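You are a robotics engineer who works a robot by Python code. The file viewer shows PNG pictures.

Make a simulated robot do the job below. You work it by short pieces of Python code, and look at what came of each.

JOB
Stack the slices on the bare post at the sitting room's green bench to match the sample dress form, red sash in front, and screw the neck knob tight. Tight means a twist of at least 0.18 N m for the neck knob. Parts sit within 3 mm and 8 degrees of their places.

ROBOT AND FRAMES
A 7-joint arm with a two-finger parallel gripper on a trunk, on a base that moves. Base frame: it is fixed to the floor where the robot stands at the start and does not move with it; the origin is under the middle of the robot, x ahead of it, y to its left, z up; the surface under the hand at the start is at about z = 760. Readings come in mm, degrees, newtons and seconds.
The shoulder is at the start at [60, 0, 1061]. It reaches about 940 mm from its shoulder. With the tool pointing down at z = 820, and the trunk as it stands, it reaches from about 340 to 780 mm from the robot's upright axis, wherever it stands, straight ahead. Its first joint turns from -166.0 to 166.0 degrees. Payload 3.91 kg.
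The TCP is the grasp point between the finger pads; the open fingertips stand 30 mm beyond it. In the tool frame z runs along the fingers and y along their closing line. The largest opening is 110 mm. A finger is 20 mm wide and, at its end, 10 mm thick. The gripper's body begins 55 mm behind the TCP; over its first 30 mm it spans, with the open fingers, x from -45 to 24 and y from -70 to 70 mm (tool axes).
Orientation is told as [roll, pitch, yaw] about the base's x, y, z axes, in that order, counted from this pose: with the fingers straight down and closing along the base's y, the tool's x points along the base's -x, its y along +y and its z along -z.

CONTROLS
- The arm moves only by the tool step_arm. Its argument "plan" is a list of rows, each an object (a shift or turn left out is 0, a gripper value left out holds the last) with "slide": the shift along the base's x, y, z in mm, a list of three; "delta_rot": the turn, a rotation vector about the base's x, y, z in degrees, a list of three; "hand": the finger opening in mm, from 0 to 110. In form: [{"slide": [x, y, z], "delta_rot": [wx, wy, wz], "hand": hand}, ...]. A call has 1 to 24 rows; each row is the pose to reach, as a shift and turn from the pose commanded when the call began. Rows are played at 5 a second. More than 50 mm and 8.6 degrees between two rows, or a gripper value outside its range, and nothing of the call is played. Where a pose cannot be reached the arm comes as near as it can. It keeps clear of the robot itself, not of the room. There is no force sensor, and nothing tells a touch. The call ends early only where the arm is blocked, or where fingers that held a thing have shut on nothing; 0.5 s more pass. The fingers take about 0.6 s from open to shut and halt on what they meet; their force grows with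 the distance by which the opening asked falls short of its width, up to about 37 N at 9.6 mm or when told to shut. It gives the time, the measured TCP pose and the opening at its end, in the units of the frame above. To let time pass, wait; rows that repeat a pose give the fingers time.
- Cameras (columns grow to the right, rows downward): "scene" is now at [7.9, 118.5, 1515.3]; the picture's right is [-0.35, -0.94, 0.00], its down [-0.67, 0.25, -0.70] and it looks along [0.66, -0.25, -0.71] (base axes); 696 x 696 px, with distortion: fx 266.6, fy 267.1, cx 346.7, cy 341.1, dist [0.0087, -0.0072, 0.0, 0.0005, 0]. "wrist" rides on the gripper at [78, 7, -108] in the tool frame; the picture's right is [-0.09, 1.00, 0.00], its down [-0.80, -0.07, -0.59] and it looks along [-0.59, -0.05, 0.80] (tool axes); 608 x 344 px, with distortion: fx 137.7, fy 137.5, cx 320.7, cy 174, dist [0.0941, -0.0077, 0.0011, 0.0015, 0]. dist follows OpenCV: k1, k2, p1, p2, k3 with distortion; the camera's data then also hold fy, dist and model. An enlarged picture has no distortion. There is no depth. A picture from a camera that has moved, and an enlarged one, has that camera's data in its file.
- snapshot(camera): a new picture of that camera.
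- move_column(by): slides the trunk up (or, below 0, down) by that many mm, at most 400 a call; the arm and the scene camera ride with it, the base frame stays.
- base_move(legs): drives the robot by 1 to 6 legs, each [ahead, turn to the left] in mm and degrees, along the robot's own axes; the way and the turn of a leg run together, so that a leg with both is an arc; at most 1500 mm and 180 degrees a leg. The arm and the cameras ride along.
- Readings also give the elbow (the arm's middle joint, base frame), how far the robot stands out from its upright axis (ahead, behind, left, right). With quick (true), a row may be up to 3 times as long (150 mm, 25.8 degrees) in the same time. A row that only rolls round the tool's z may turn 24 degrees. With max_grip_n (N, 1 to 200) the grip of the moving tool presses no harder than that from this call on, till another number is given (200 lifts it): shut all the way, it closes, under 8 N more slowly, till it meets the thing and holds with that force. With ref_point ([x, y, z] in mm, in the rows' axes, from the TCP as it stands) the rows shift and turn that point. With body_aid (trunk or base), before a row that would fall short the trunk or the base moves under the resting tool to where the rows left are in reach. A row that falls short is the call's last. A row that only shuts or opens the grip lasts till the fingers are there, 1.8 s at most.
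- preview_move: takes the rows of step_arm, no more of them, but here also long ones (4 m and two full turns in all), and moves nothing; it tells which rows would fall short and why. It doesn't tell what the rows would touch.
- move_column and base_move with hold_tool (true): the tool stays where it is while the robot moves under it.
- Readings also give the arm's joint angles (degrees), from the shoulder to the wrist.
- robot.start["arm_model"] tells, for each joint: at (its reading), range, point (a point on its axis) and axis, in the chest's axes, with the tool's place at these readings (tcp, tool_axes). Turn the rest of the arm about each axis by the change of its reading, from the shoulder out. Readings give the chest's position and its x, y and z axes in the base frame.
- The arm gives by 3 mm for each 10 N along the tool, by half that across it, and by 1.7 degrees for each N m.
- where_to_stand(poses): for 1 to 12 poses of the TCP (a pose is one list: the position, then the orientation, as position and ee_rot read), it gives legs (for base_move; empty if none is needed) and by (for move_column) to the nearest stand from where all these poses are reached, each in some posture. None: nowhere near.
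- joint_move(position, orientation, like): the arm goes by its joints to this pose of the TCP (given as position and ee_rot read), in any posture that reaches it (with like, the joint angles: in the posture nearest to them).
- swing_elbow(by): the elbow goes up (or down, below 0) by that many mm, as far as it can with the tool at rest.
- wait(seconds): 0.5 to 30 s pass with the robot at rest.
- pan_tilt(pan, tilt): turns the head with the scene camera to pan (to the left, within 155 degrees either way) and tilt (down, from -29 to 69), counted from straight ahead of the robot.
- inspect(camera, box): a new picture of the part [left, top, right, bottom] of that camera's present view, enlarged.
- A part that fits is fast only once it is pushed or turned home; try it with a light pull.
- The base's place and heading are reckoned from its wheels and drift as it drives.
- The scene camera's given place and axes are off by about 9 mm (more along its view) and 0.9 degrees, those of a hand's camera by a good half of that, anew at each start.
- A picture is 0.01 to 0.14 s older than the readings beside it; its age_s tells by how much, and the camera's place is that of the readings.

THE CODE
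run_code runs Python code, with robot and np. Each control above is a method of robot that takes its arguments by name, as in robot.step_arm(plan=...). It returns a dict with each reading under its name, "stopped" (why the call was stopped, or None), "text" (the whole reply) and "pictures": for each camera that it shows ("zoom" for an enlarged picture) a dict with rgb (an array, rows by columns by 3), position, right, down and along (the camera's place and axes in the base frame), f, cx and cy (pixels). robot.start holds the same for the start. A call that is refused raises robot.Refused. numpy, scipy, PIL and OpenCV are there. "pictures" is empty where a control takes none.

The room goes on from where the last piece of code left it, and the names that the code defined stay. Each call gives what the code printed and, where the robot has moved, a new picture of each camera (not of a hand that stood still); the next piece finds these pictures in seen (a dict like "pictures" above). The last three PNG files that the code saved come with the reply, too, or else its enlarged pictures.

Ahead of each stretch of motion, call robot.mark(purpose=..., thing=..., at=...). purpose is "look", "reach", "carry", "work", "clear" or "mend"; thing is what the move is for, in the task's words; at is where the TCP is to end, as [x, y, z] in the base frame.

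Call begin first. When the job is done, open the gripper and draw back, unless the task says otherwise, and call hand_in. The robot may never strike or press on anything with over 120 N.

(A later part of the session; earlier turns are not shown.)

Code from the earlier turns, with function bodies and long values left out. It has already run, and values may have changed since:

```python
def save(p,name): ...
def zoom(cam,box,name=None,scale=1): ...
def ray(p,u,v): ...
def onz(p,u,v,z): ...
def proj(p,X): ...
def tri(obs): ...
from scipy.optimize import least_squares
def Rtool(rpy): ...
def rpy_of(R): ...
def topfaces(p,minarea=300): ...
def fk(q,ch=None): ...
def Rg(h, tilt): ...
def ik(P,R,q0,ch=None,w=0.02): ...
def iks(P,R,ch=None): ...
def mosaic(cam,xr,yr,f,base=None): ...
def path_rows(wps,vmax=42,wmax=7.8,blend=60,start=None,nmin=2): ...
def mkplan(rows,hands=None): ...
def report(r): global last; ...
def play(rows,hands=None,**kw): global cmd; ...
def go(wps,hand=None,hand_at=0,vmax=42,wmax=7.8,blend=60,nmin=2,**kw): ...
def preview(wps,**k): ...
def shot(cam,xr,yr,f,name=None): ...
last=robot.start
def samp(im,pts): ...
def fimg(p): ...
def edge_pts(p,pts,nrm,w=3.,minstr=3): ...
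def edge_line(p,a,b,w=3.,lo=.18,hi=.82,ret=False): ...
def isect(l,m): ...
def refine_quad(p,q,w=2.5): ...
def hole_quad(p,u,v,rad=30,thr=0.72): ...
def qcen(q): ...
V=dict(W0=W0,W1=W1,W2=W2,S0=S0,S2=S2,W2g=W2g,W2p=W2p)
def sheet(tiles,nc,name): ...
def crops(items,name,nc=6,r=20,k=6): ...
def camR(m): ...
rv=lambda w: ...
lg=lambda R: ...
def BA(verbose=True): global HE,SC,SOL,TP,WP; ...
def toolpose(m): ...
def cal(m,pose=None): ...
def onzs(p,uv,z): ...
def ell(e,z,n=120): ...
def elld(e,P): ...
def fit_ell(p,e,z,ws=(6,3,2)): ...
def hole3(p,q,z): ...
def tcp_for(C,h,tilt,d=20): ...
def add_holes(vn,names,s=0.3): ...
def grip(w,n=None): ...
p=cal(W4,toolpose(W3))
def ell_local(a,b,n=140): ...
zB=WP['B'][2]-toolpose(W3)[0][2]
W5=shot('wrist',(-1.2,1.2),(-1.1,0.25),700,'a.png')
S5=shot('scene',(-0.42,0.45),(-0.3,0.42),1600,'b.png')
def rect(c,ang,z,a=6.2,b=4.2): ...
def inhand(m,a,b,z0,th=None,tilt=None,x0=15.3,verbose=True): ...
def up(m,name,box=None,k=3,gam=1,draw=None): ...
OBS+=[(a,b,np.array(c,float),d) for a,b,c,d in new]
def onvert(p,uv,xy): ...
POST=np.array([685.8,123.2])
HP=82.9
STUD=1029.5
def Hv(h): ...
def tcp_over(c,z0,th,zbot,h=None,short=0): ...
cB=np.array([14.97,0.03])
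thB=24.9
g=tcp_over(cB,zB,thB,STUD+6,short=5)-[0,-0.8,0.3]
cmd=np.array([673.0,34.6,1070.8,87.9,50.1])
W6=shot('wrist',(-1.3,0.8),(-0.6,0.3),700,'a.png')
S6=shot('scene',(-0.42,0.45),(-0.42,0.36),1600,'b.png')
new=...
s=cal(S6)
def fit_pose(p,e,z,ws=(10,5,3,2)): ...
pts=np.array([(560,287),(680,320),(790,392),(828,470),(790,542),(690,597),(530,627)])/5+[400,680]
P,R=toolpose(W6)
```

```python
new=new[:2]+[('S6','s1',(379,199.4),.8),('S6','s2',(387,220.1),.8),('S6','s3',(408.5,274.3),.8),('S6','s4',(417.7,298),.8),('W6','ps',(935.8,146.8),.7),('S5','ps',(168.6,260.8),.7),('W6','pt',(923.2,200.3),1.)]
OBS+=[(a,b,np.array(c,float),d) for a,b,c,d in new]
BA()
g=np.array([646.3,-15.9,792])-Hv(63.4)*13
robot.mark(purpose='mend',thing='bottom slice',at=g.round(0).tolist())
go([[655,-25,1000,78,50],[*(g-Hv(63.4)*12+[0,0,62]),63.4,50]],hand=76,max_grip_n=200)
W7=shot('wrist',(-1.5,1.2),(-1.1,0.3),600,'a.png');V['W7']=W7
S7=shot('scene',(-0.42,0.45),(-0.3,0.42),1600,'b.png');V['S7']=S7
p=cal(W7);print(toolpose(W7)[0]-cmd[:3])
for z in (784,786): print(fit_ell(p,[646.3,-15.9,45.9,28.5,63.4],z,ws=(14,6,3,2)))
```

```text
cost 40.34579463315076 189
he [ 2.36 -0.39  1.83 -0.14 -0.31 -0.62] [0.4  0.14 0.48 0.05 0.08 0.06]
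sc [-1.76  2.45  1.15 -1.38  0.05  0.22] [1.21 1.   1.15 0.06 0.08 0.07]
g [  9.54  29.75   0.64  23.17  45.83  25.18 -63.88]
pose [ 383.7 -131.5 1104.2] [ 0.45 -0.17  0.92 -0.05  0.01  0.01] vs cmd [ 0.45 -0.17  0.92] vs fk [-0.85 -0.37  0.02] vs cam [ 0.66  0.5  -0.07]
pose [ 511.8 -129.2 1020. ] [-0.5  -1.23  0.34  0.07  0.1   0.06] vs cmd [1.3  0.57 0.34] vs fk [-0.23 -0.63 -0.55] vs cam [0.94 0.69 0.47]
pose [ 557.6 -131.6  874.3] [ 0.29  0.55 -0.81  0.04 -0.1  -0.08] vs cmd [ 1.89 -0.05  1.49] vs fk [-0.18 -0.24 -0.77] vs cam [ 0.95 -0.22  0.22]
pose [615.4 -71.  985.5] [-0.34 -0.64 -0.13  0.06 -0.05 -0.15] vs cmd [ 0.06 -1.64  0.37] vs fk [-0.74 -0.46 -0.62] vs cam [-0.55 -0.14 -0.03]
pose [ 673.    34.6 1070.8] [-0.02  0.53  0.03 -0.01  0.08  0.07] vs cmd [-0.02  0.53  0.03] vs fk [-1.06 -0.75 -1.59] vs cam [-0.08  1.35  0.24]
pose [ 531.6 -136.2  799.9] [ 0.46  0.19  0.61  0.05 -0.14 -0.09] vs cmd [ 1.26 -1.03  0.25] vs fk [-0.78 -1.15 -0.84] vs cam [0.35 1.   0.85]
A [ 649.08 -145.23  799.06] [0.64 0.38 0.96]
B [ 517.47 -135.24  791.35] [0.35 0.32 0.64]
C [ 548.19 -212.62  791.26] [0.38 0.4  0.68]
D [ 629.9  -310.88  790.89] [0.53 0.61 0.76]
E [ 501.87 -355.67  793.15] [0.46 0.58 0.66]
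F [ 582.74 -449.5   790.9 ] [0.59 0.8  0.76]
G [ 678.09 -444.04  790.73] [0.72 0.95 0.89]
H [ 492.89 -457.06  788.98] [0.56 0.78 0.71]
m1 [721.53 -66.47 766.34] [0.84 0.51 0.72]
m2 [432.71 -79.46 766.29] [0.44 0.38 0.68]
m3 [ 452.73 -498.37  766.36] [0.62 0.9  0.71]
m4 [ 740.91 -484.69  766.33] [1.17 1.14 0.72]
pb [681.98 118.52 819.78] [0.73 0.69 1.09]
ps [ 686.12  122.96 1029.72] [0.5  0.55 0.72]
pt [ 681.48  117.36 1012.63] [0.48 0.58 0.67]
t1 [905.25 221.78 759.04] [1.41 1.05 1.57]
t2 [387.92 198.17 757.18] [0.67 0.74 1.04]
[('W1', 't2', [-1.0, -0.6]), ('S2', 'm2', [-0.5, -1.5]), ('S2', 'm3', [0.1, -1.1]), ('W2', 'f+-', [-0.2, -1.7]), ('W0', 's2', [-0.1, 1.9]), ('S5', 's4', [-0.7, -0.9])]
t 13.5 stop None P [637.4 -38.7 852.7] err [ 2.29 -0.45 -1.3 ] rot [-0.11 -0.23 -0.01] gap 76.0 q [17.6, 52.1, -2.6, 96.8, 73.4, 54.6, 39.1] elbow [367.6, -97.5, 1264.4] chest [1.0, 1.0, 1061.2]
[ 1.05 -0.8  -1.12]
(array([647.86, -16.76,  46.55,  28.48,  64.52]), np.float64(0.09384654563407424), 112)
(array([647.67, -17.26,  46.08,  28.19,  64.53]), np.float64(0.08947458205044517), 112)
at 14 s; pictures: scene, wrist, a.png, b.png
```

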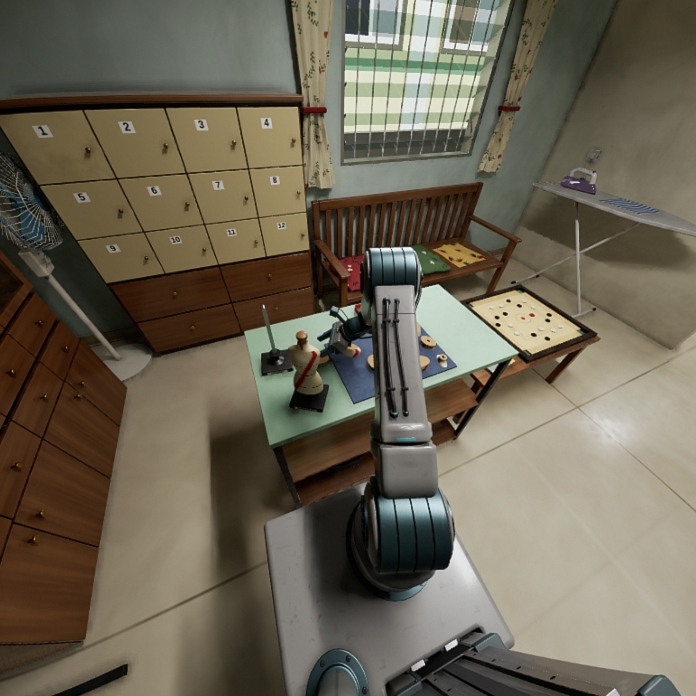

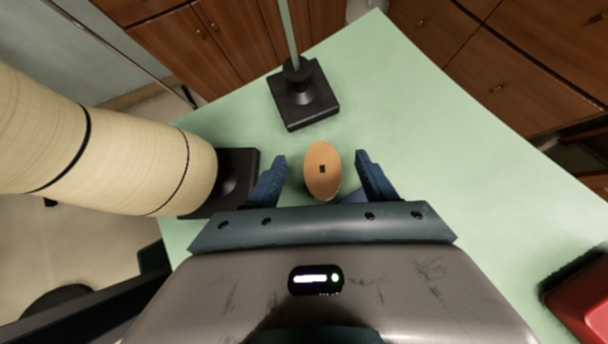

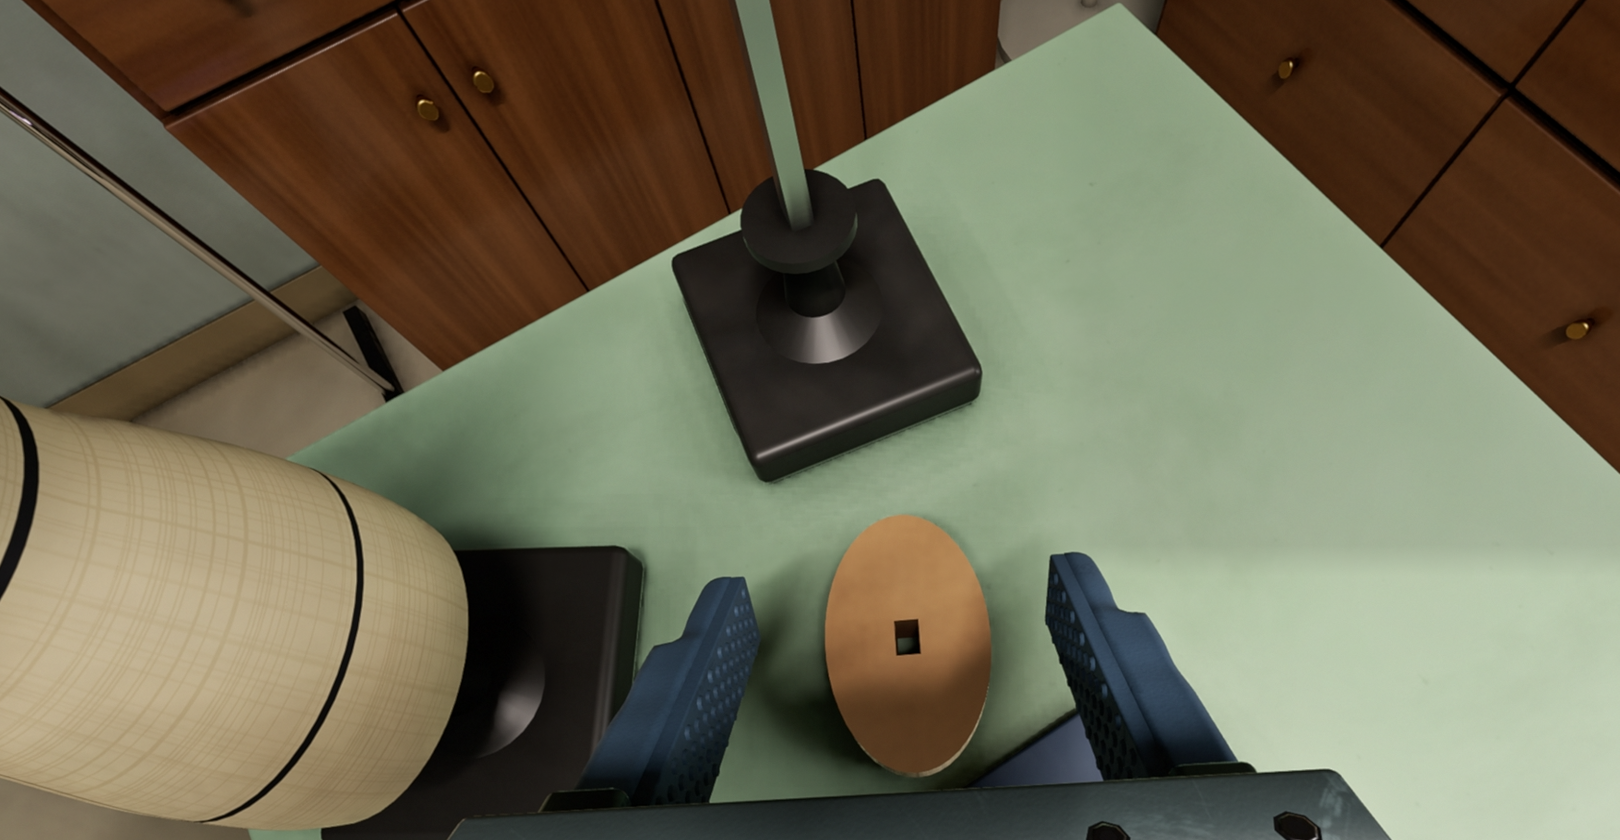

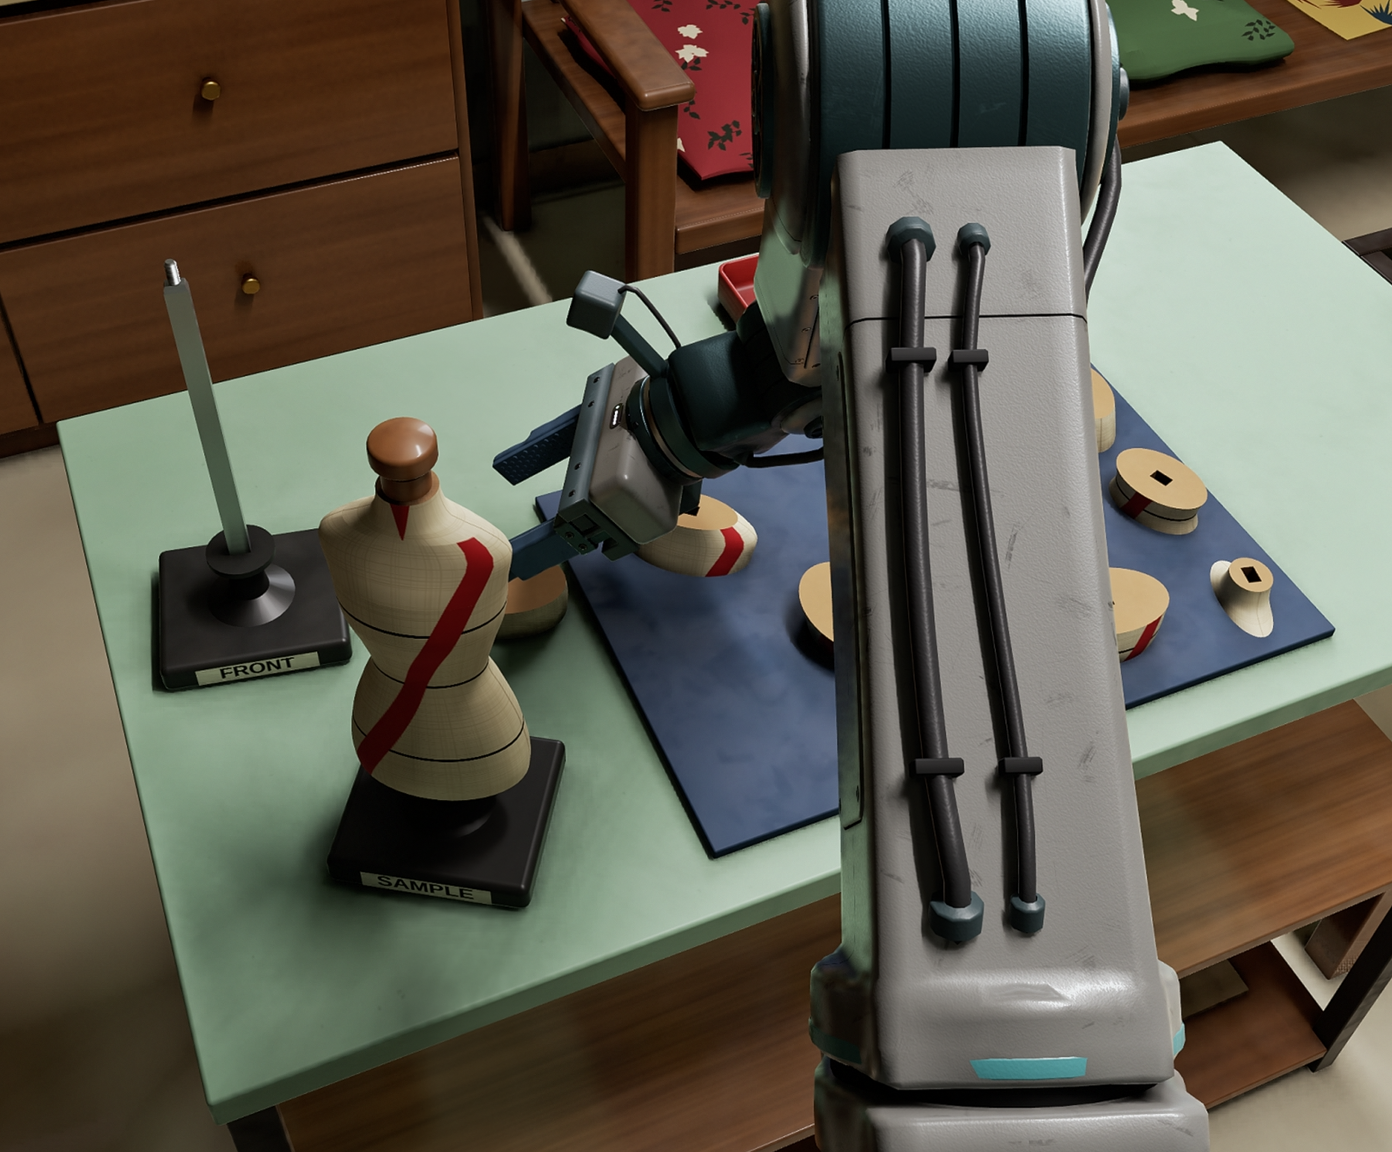

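```python
W7z=shot('wrist',(-0.25,0.25),(-0.3,0.25),820);V['W7z']=W7z
p=cal(W7z)
def plane_pts(p,uv,C,n):
    uv=np.atleast_2d(uv);d=np.outer((uv[:,0]-p['cx'])/p['f'],p['right'])+np.outer((uv[:,1]-p['cy'])/p['f'],p['down'])+p['along']
    return p['position']+d*(((C-p['position'])@n)/(d@n))[:,None]
def resid(p,e,z,w=2.5):
    uv=proj(p,ell(e,z,36));t=np.roll(uv,-1,0)-np.roll(uv,1,0);nr=np.c_[-t[:,1],t[:,0]]/np.linalg.norm(t,axis=1)[:,None]
    pts,ok=edge_pts(p,uv,nr,w);return np.where(ok,elld(e,onzs(p,pts,z)),np.nan)
e,_,_=fit_ell(p,[647.8,-17,45.9,28.5,64.5],785);print(e,resid(p,e,785))
q=refine_quad(W7z,proj(p,rect(e[:2],e[4],785)),3);print(hole3(p,q,785))
up(W7z,'a.png',k=2.6,gam=.7,draw=[proj(p,rect(e[:2],e[4],760))])
s=cal(S5);P,R=toolpose(W5);Hh=P+R@Rg(0,50).T@np.array([14.95,0.03,zB])
up(S5,'b.png',(470,290,680,470),k=6,gam=.8,draw=[proj(s,ell([*Hh[:2],45.9,28.5,120.2],Hh[2])),proj(s,ell([*Hh[:2],45.9,28.5,120.2],Hh[2]-25))])
s=cal(S6)
up(S6,'c.png',(420,710,600,860),k=6,gam=.8,draw=[proj(s,ell(e,785)),proj(s,ell(e,760))]);
```

```text
[647.8  -16.97  46.32  28.27  64.48] [-0.09 -0.12 -0.09  0.02  0.01  0.07  0.09  0.08  0.11  0.06  0.02 -0.05 -0.17 -0.24 -0.2  -0.07  0.01  0.04  0.15  0.13  0.12  0.01 -0.13 -0.12   nan -0.3
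 -0.21 -0.07  0.05  0.07  0.1   0.1   0.07  0.06 -0.01 -0.04]
(array([648.01, -16.41]), array([12.27,  8.33]), np.float64(64.24675950399444))
at 14 s; pictures: a.png, b.png, c.png
```

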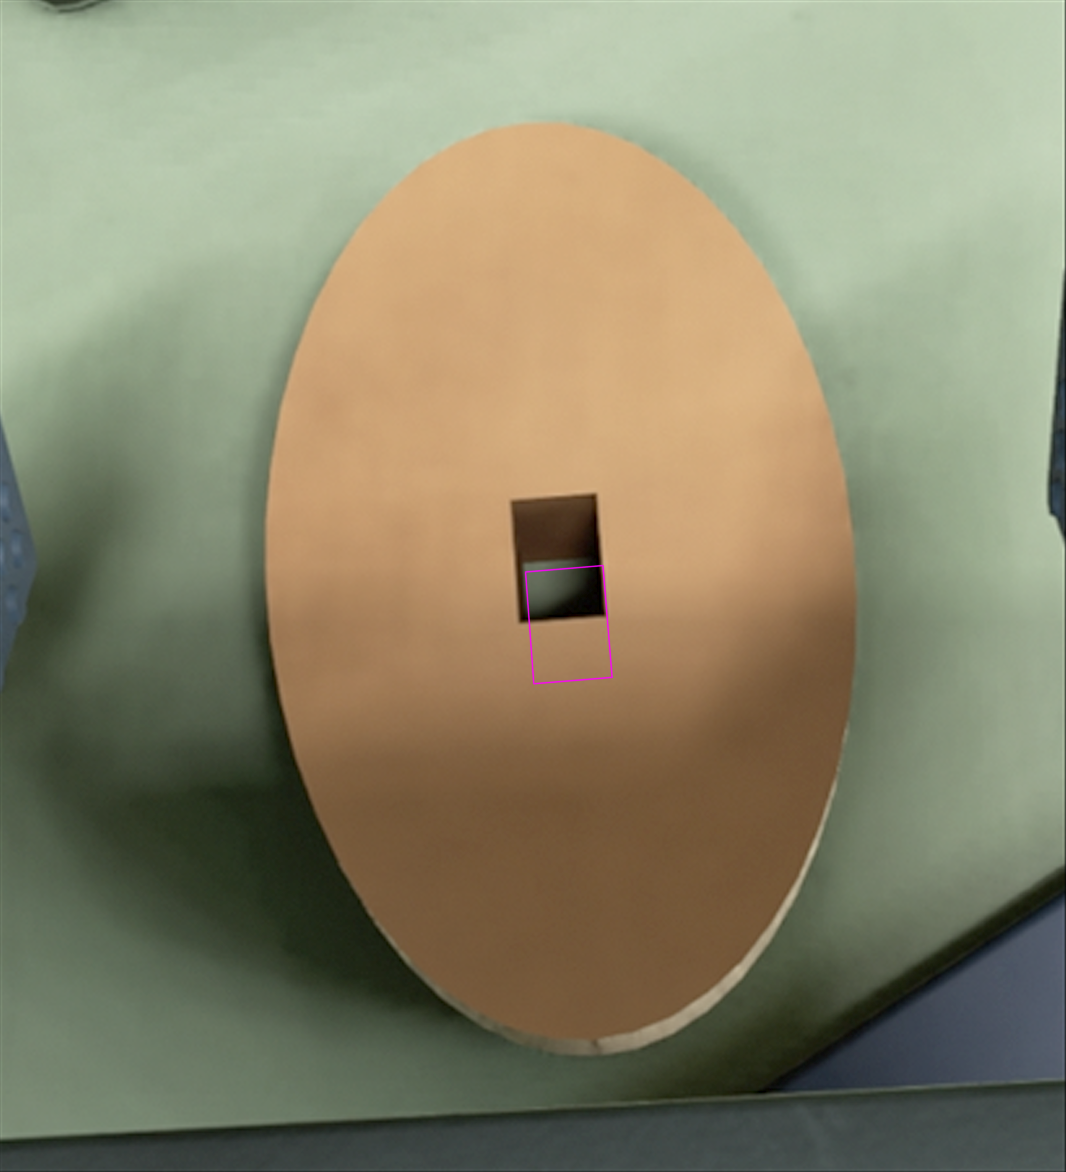

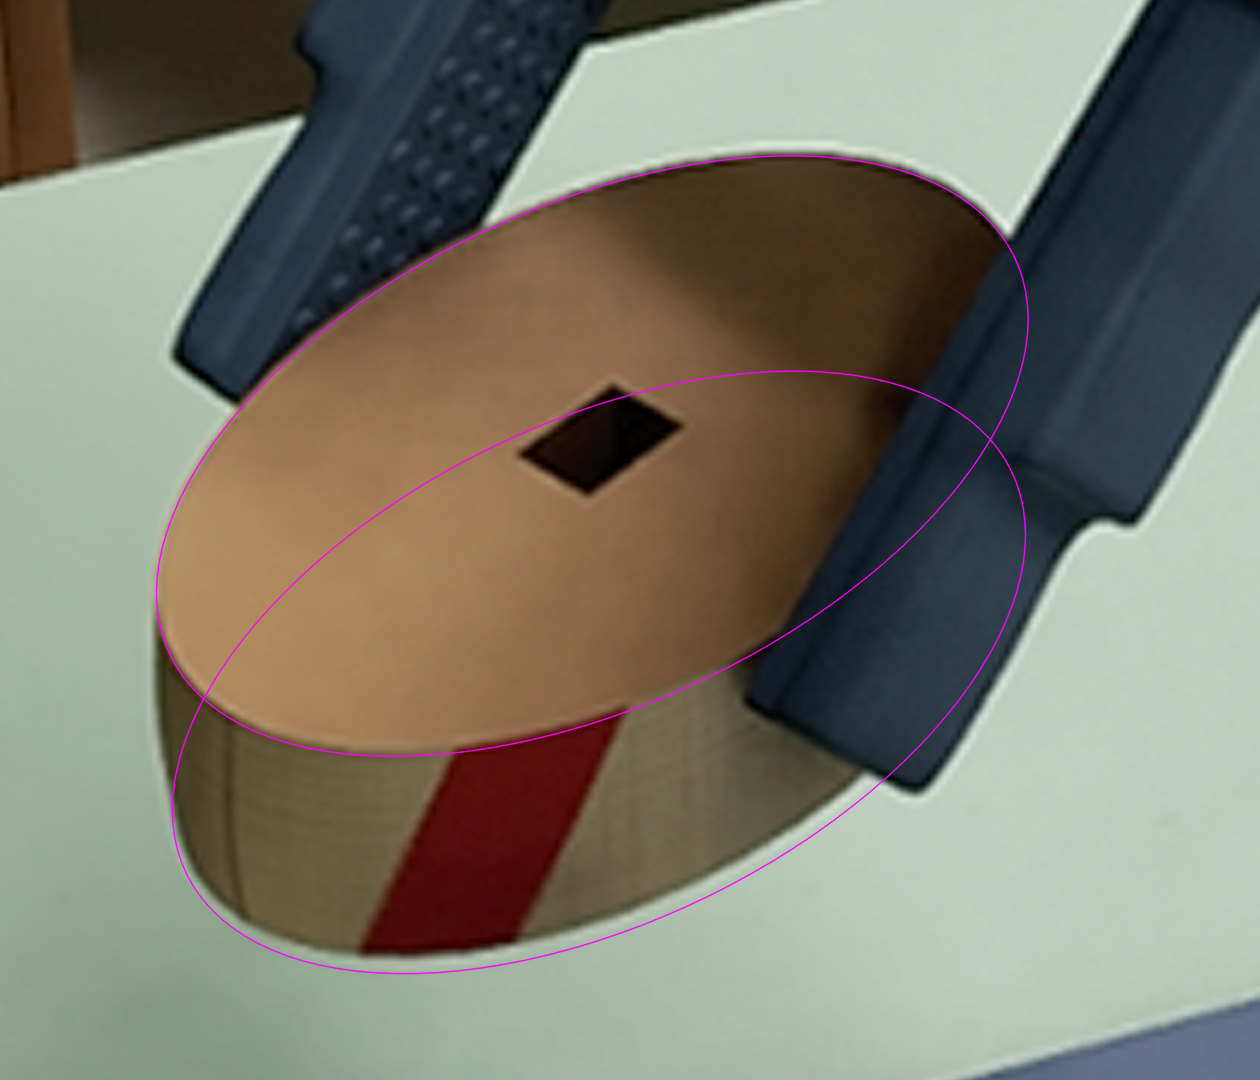

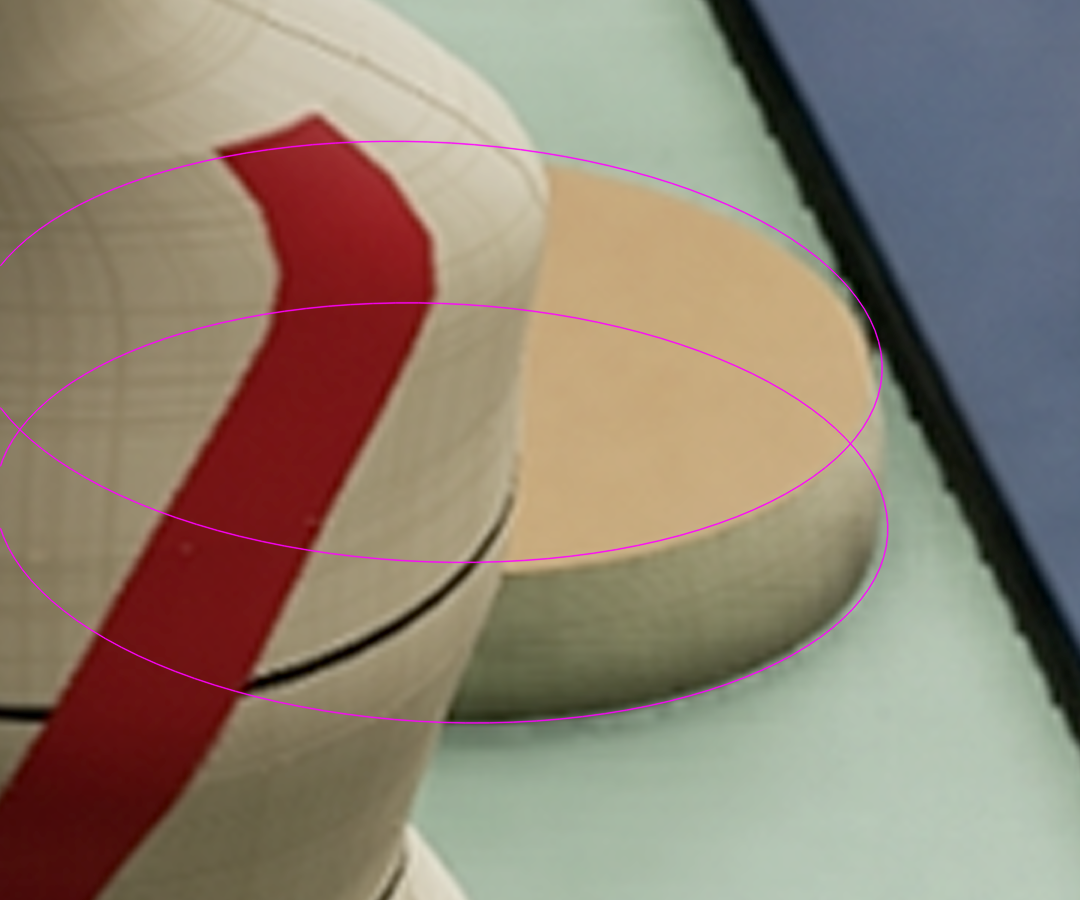

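```python
off=toolpose(W7)[0]-cmd[:3]
c,_,ang=hole3(cal(W7z),q,783.2)
g=np.r_[c,791.3]-Hv(64.4)*13-off;print(g)
go([[*(g-Hv(64.4)*3+[0,0,22]),64.4,50],[*g,64.4,50]],vmax=22,blend=12)
grip(0)
W8=shot('wrist',(-0.4,0.4),(-0.45,0.25),800,'a.png');V['W8']=W8
zB=783.2-toolpose(W8)[0][2];print(zB)
inhand(W8,45.9,28.5,zB,23.2,x0=13)
assert 50<last['finger_gap']<60
robot.mark(purpose='carry',thing='bottom slice',at=[684,110,851])
go([[*(g+[2,0,60]),66,50],[664,0,960,78,50]],vmax=36)
W9=shot('wrist',(-0.4,0.4),(-0.45,0.25),800,'a.png');V['W9']=W9
inhand(W9,45.9,28.5,zB,23.2,x0=13)
S9=shot('scene',(-0.42,0.12),(-0.3,0.1),1600);V['S9']=S9;up(S9,'b.png',k=1.6,gam=.8);
```

```text
[641.53 -26.86 792.42]
t 15.0 stop None P [640.4 -25.7 792.7] err [-1.13  1.16  0.28] rot [-0.2  -0.19 -0.21] gap 76.0 q [16.9, 59.6, -1.6, 93.8, 76.8, 52.4, 33.9] elbow [389.3, -102.8, 1218.4] chest [0.9, 0.9, 1061.1]
t 15.9 stop None P [640.4 -25.7 792.7] err [-1.13  1.16  0.28] rot [-0.23 -0.25 -0.18] gap 56.5 q [16.9, 59.6, -1.6, 93.8, 76.8, 52.4, 33.9] elbow [389.3, -102.8, 1218.4] chest [0.9, 0.9, 1061.1]
-8.770465900904242
in hand: ell [12.06  0.02 45.97 28.49  0.19] 0.023 94 hole [12.04 -0.07] [12.41  8.42] 0.05 bottom dx -0.06 pitch -0.1
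t 17.8 stop None P [663.7   0.2 958.4] err [-0.3  0.2 -1.6] rot [-0.03 -0.13  0.15] gap 56.5 q [12.2, 47.0, -4.3, 84.4, 59.0, 68.7, 53.3] elbow [356.4, -66.3, 1293.6] chest [1.1, 0.9, 1061.1]
in hand: ell [12.17 -0.01 45.98 28.49  0.3 ] 0.026 93 hole [12.04 -0.08] [12.45  8.43] 0.13 bottom dx -0.04 pitch -0.1
at 18 s; pictures: scene, wrist, a.png, b.png
```

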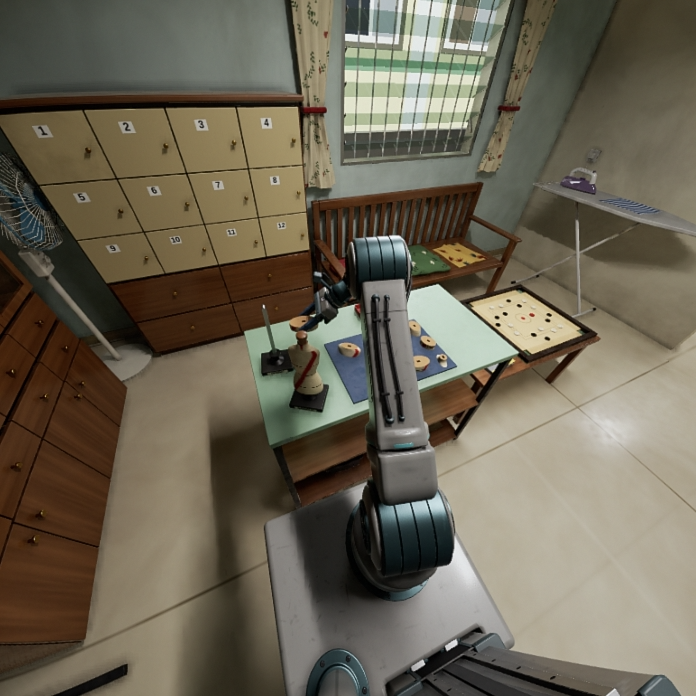

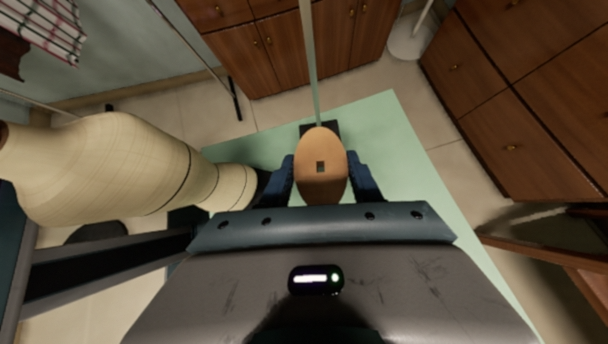

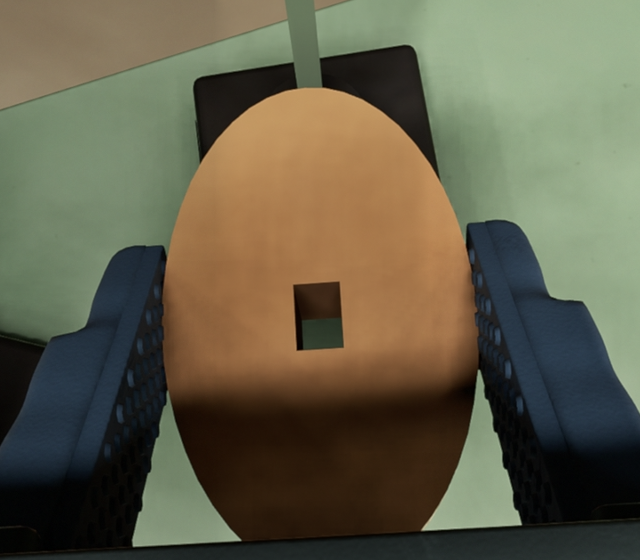

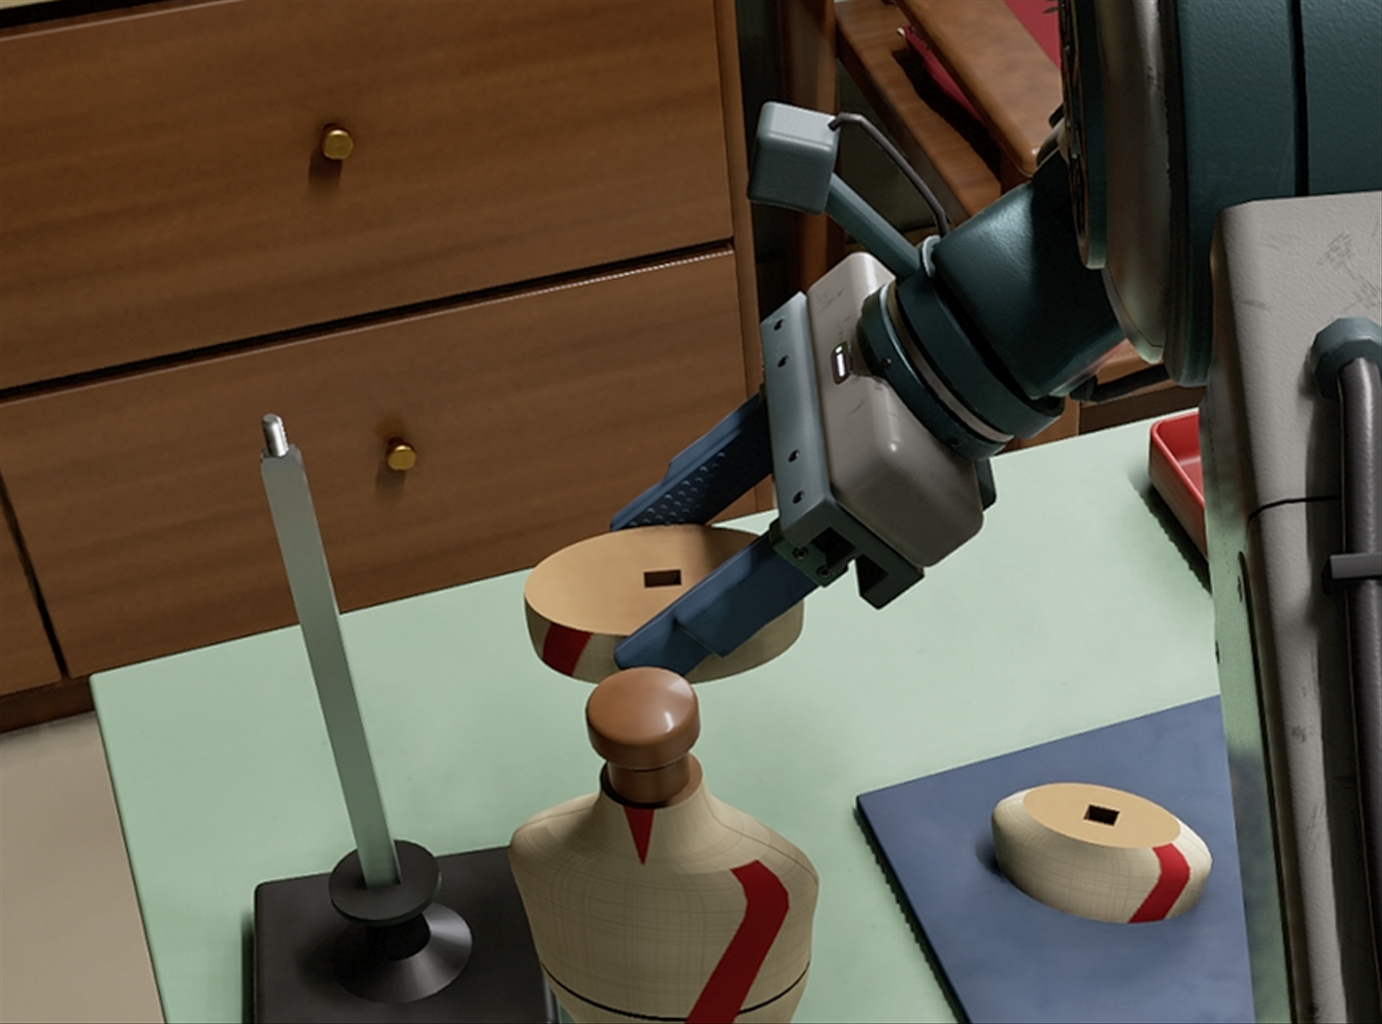

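```python
POST=np.array([686.1,122.9]);STUD=1029.7
cB=np.array([12.05,-0.05]);thB=23.3
g=tcp_over(cB,zB,thB,STUD+6,short=5)-[0,0,-0.8];print(g)
go([[*(g-Hv(HP)*85+[0,0,8]),HP,50],[*g,HP,50]],blend=35,vmax=34)
W10=shot('wrist',(-0.4,0.4),(-0.45,0.25),800,'a.png');V['W10']=W10
S10=shot('scene',(-0.42,-0.02),(-0.38,0.02),1600);V['S10']=S10;up(S10,'b.png',k=2,gam=.8)
inhand(W10,45.9,28.5,zB,23.2,x0=12);print(toolpose(W10)[0]-cmd[:3])
p=cal(W10);up(W10,'c.png',(270,270,370,370),k=8,gam=.7,draw=[proj(p,ell([*POST,2,2,0],STUD)),proj(p,rect(POST,HP,1016.7,4.8,2.9))]);
```

```text
[ 683.94  105.99 1068.57]
t 19.8 stop None P [ 683.8  107.4 1070.2] err [-0.14  1.41  1.63] rot [ 0.17 -0.28  0.09] gap 56.5 q [2.4, 40.8, -3.8, 75.8, 56.3, 72.8, 69.2] elbow [337.8, -11.8, 1325.1] chest [1.0, 0.9, 1060.8]
in hand: ell [12.16 -0.   45.92 28.49  0.28] 0.024 95 hole [12.2  -0.08] [12.15  8.47] 1.9 bottom dx -0.20 pitch -0.5
[0.43 0.76 1.2 ]
at 20 s; pictures: scene, wrist, a.png, b.png, c.png
```

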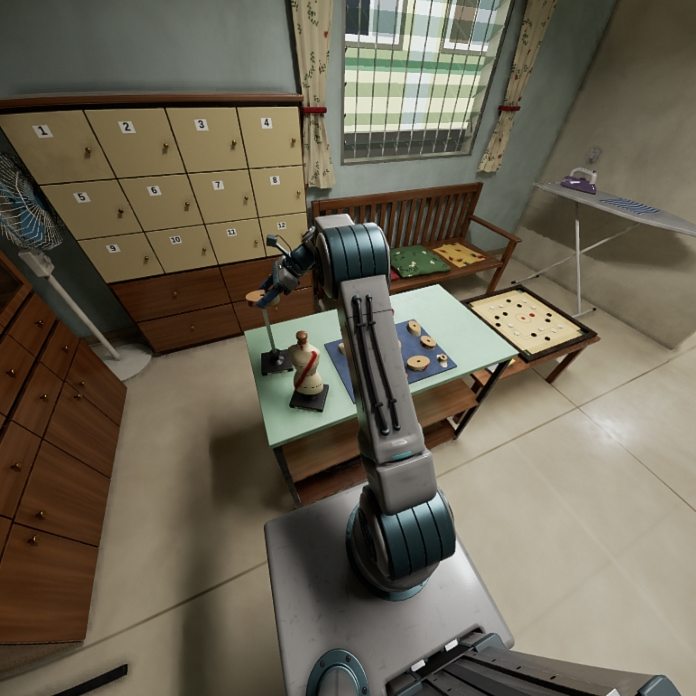

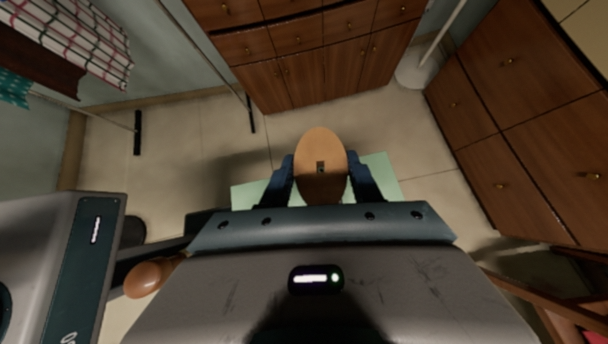

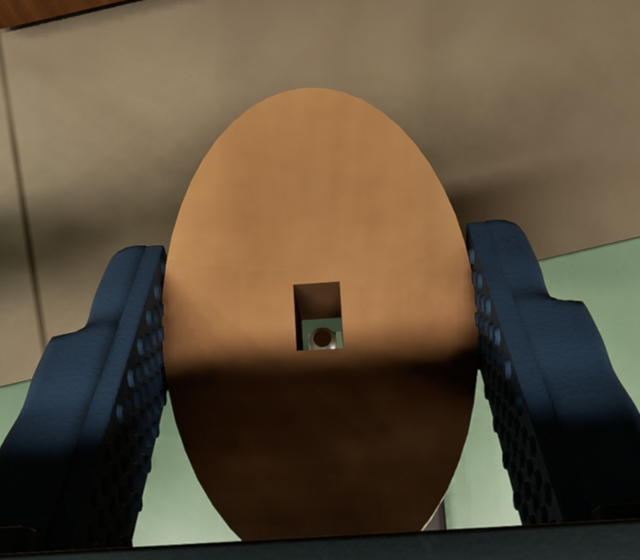

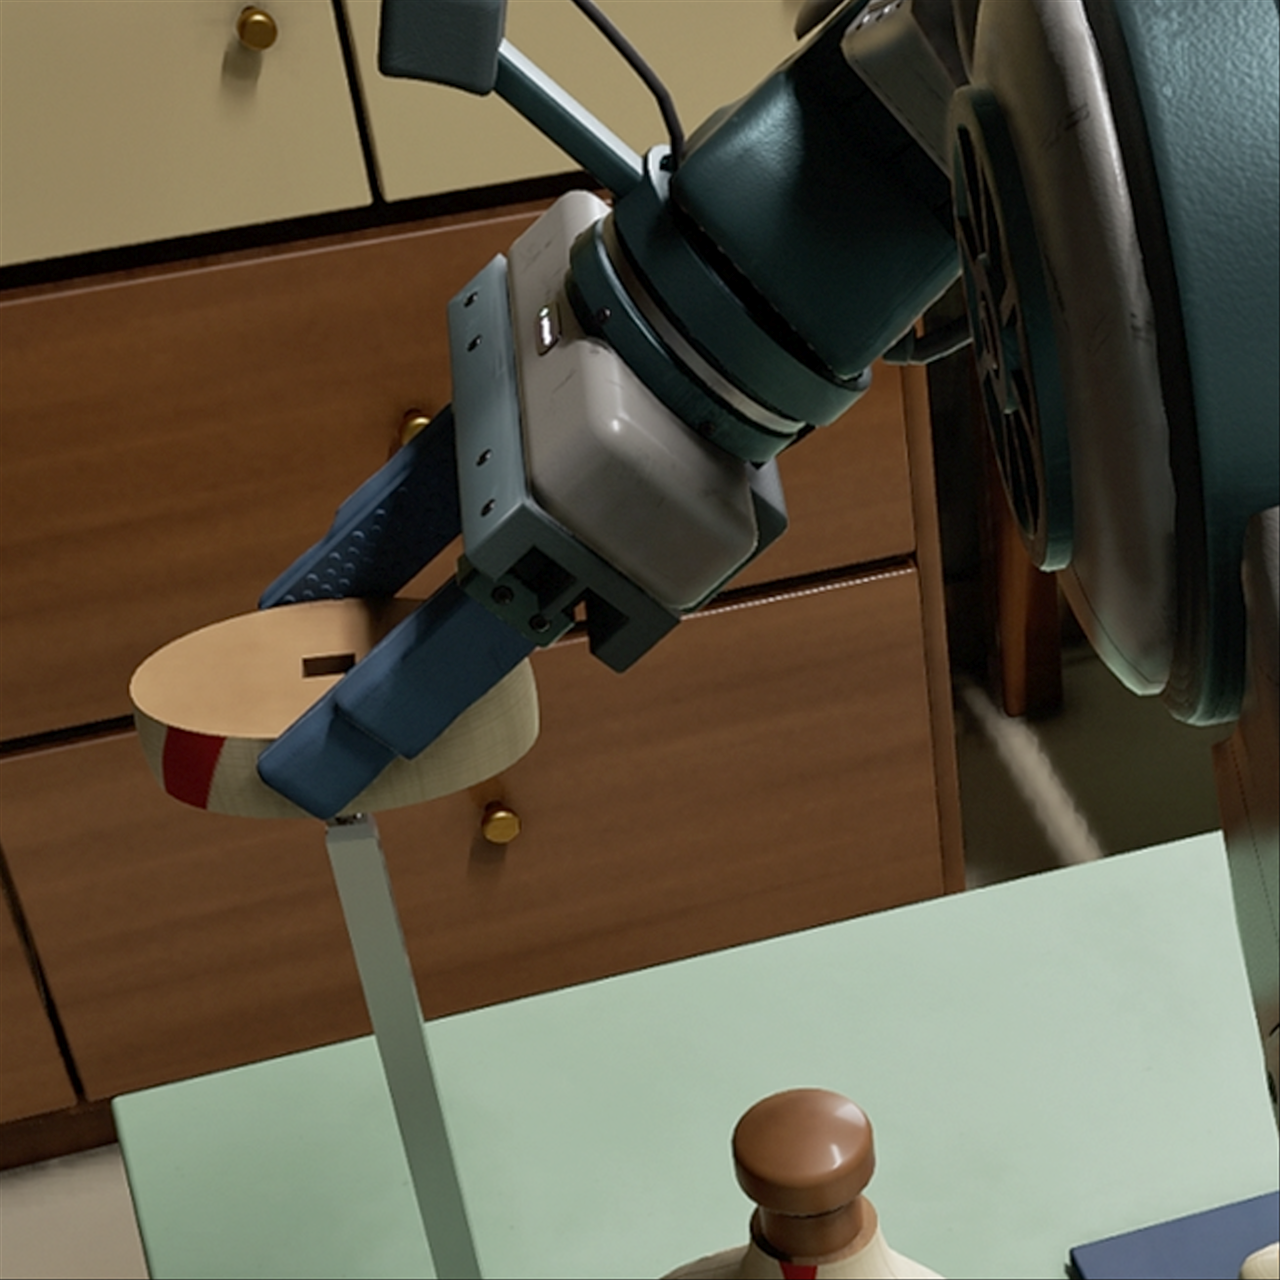

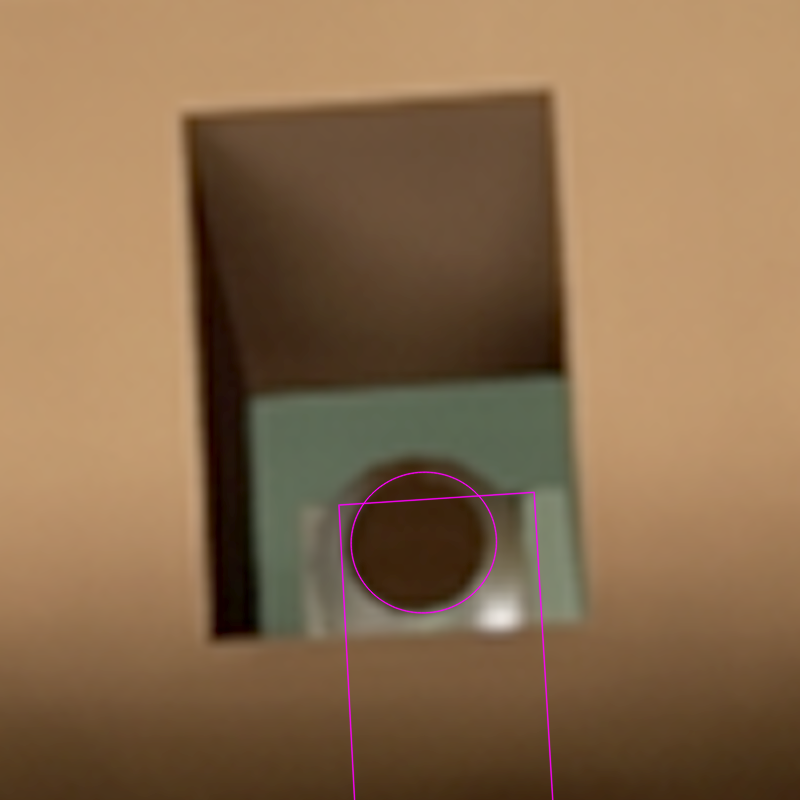

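```python
def segd(a,b,X):
    t=np.clip((X-a)@(b-a)/((b-a)@(b-a)),0,1);return np.linalg.norm(a+t*(b-a)-X)
def sample_clear(rows,q=None,ch=None,every=1):
    q=np.array(last['joint angles']) if q is None else q;ch=np.array(last['chest position']) if ch is None else ch
    for i,r in enumerate(rows):
        q,e=ik(np.array(r[:3]),Rg(r[3],r[4]),q,ch);P,R,pts=fk(q,ch)
        d=[min(segd(a,b,np.array([505,46,z]))-rad for z,rad in ((1035,18),(985,45),(900,35),(850,46))) for a,b in ((pts[1],pts[3]),(pts[4],pts[5]),(pts[5],P))]
        if i%every==0 or i==len(rows)-1 or e>1: print(np.array(r).round(0),round(e,1),q.round(0),np.round(d))
    return q
def stud_rel(m,uv):
    P,R=toolpose(m);p=cal(m);X=onzs(p,[uv],STUD)[0];return X[:2]-POST   # how far the stud lies from where it is expected
def hole_world(m,c,z0):
    P,R=toolpose(m);return P+R@Rg(0,m['cmd'][4]).T@np.array([c[0],c[1],z0])
ds=stud_rel(W10,(270+419/8,270+539/8));hb=hole_world(W10,[12.12,-.03],zB-thB);print(ds,hb)
d=np.r_[POST+ds-hb[:2],0];print(d)
top=cmd[:3]+d; zoffB=cmd[2]-hb[2]
sample_clear([[*top[:2],z,HP,50] for z in (1060,1000,950,900,852)])
go([[*(top-[0,0,2]),HP,50],[*top[:2],1004+zoffB,HP,50]],vmax=5,blend=2)
W11=shot('wrist',(-0.4,0.4),(-0.45,0.25),800);V['W11']=W11
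S11=shot('scene',(-0.42,-0.02),(-0.25,0.15),1600);V['S11']=S11;up(S11,'b.png',k=2,gam=.8)
inhand(W11,45.9,28.5,zB,x0=12);print(toolpose(W11)[0]-cmd[:3])
p=cal(W11);up(W11,'c.png',(260,250,380,370),k=7,gam=.7,draw=[proj(p,ell([*POST,2,2,0],STUD)),proj(p,rect(POST,HP,1016.7,4.8,2.9))]);
```

```text
[-0.1  0.1] [ 686.04  118.85 1037.73]
[-0.04  4.15  0.  ]
[ 684.  110. 1060.   83.   50.] 0.0 [ 2. 41. -3. 77. 56. 72. 68.] [310. 212. 159.]
[ 684.  110. 1000.   83.   50.] 0.0 [ 3. 45. -3. 80. 58. 68. 62.] [288. 173. 137.]
[684. 110. 950.  83.  50.] 0.0 [ 3. 50. -2. 81. 60. 64. 58.] [264. 145. 127.]
[684. 110. 900.  83.  50.] 0.0 [ 4. 54. -0. 81. 61. 62. 54.] [237. 121. 125.]
[684. 110. 852.  83.  50.] 0.0 [ 5. 59.  1. 79. 62. 59. 50.] [207. 103. 131.]
t 21.8 stop None P [ 685.9  110.9 1035. ] err [2.   0.76 0.16] rot [ 0.17 -0.28  0.09] gap 56.5 q [2.4, 42.9, -3.0, 77.9, 57.3, 69.8, 65.9] elbow [347.4, -14.6, 1311.3] chest [1.1, 1.0, 1060.8]
in hand: ell [12.16 -0.   45.92 28.49  0.27] 0.025 96 hole [12.06 -0.06] [12.43  8.4 ] 0.08 
[1.27 0.98 0.16]
at 22 s; pictures: scene, wrist, b.png, c.png
```

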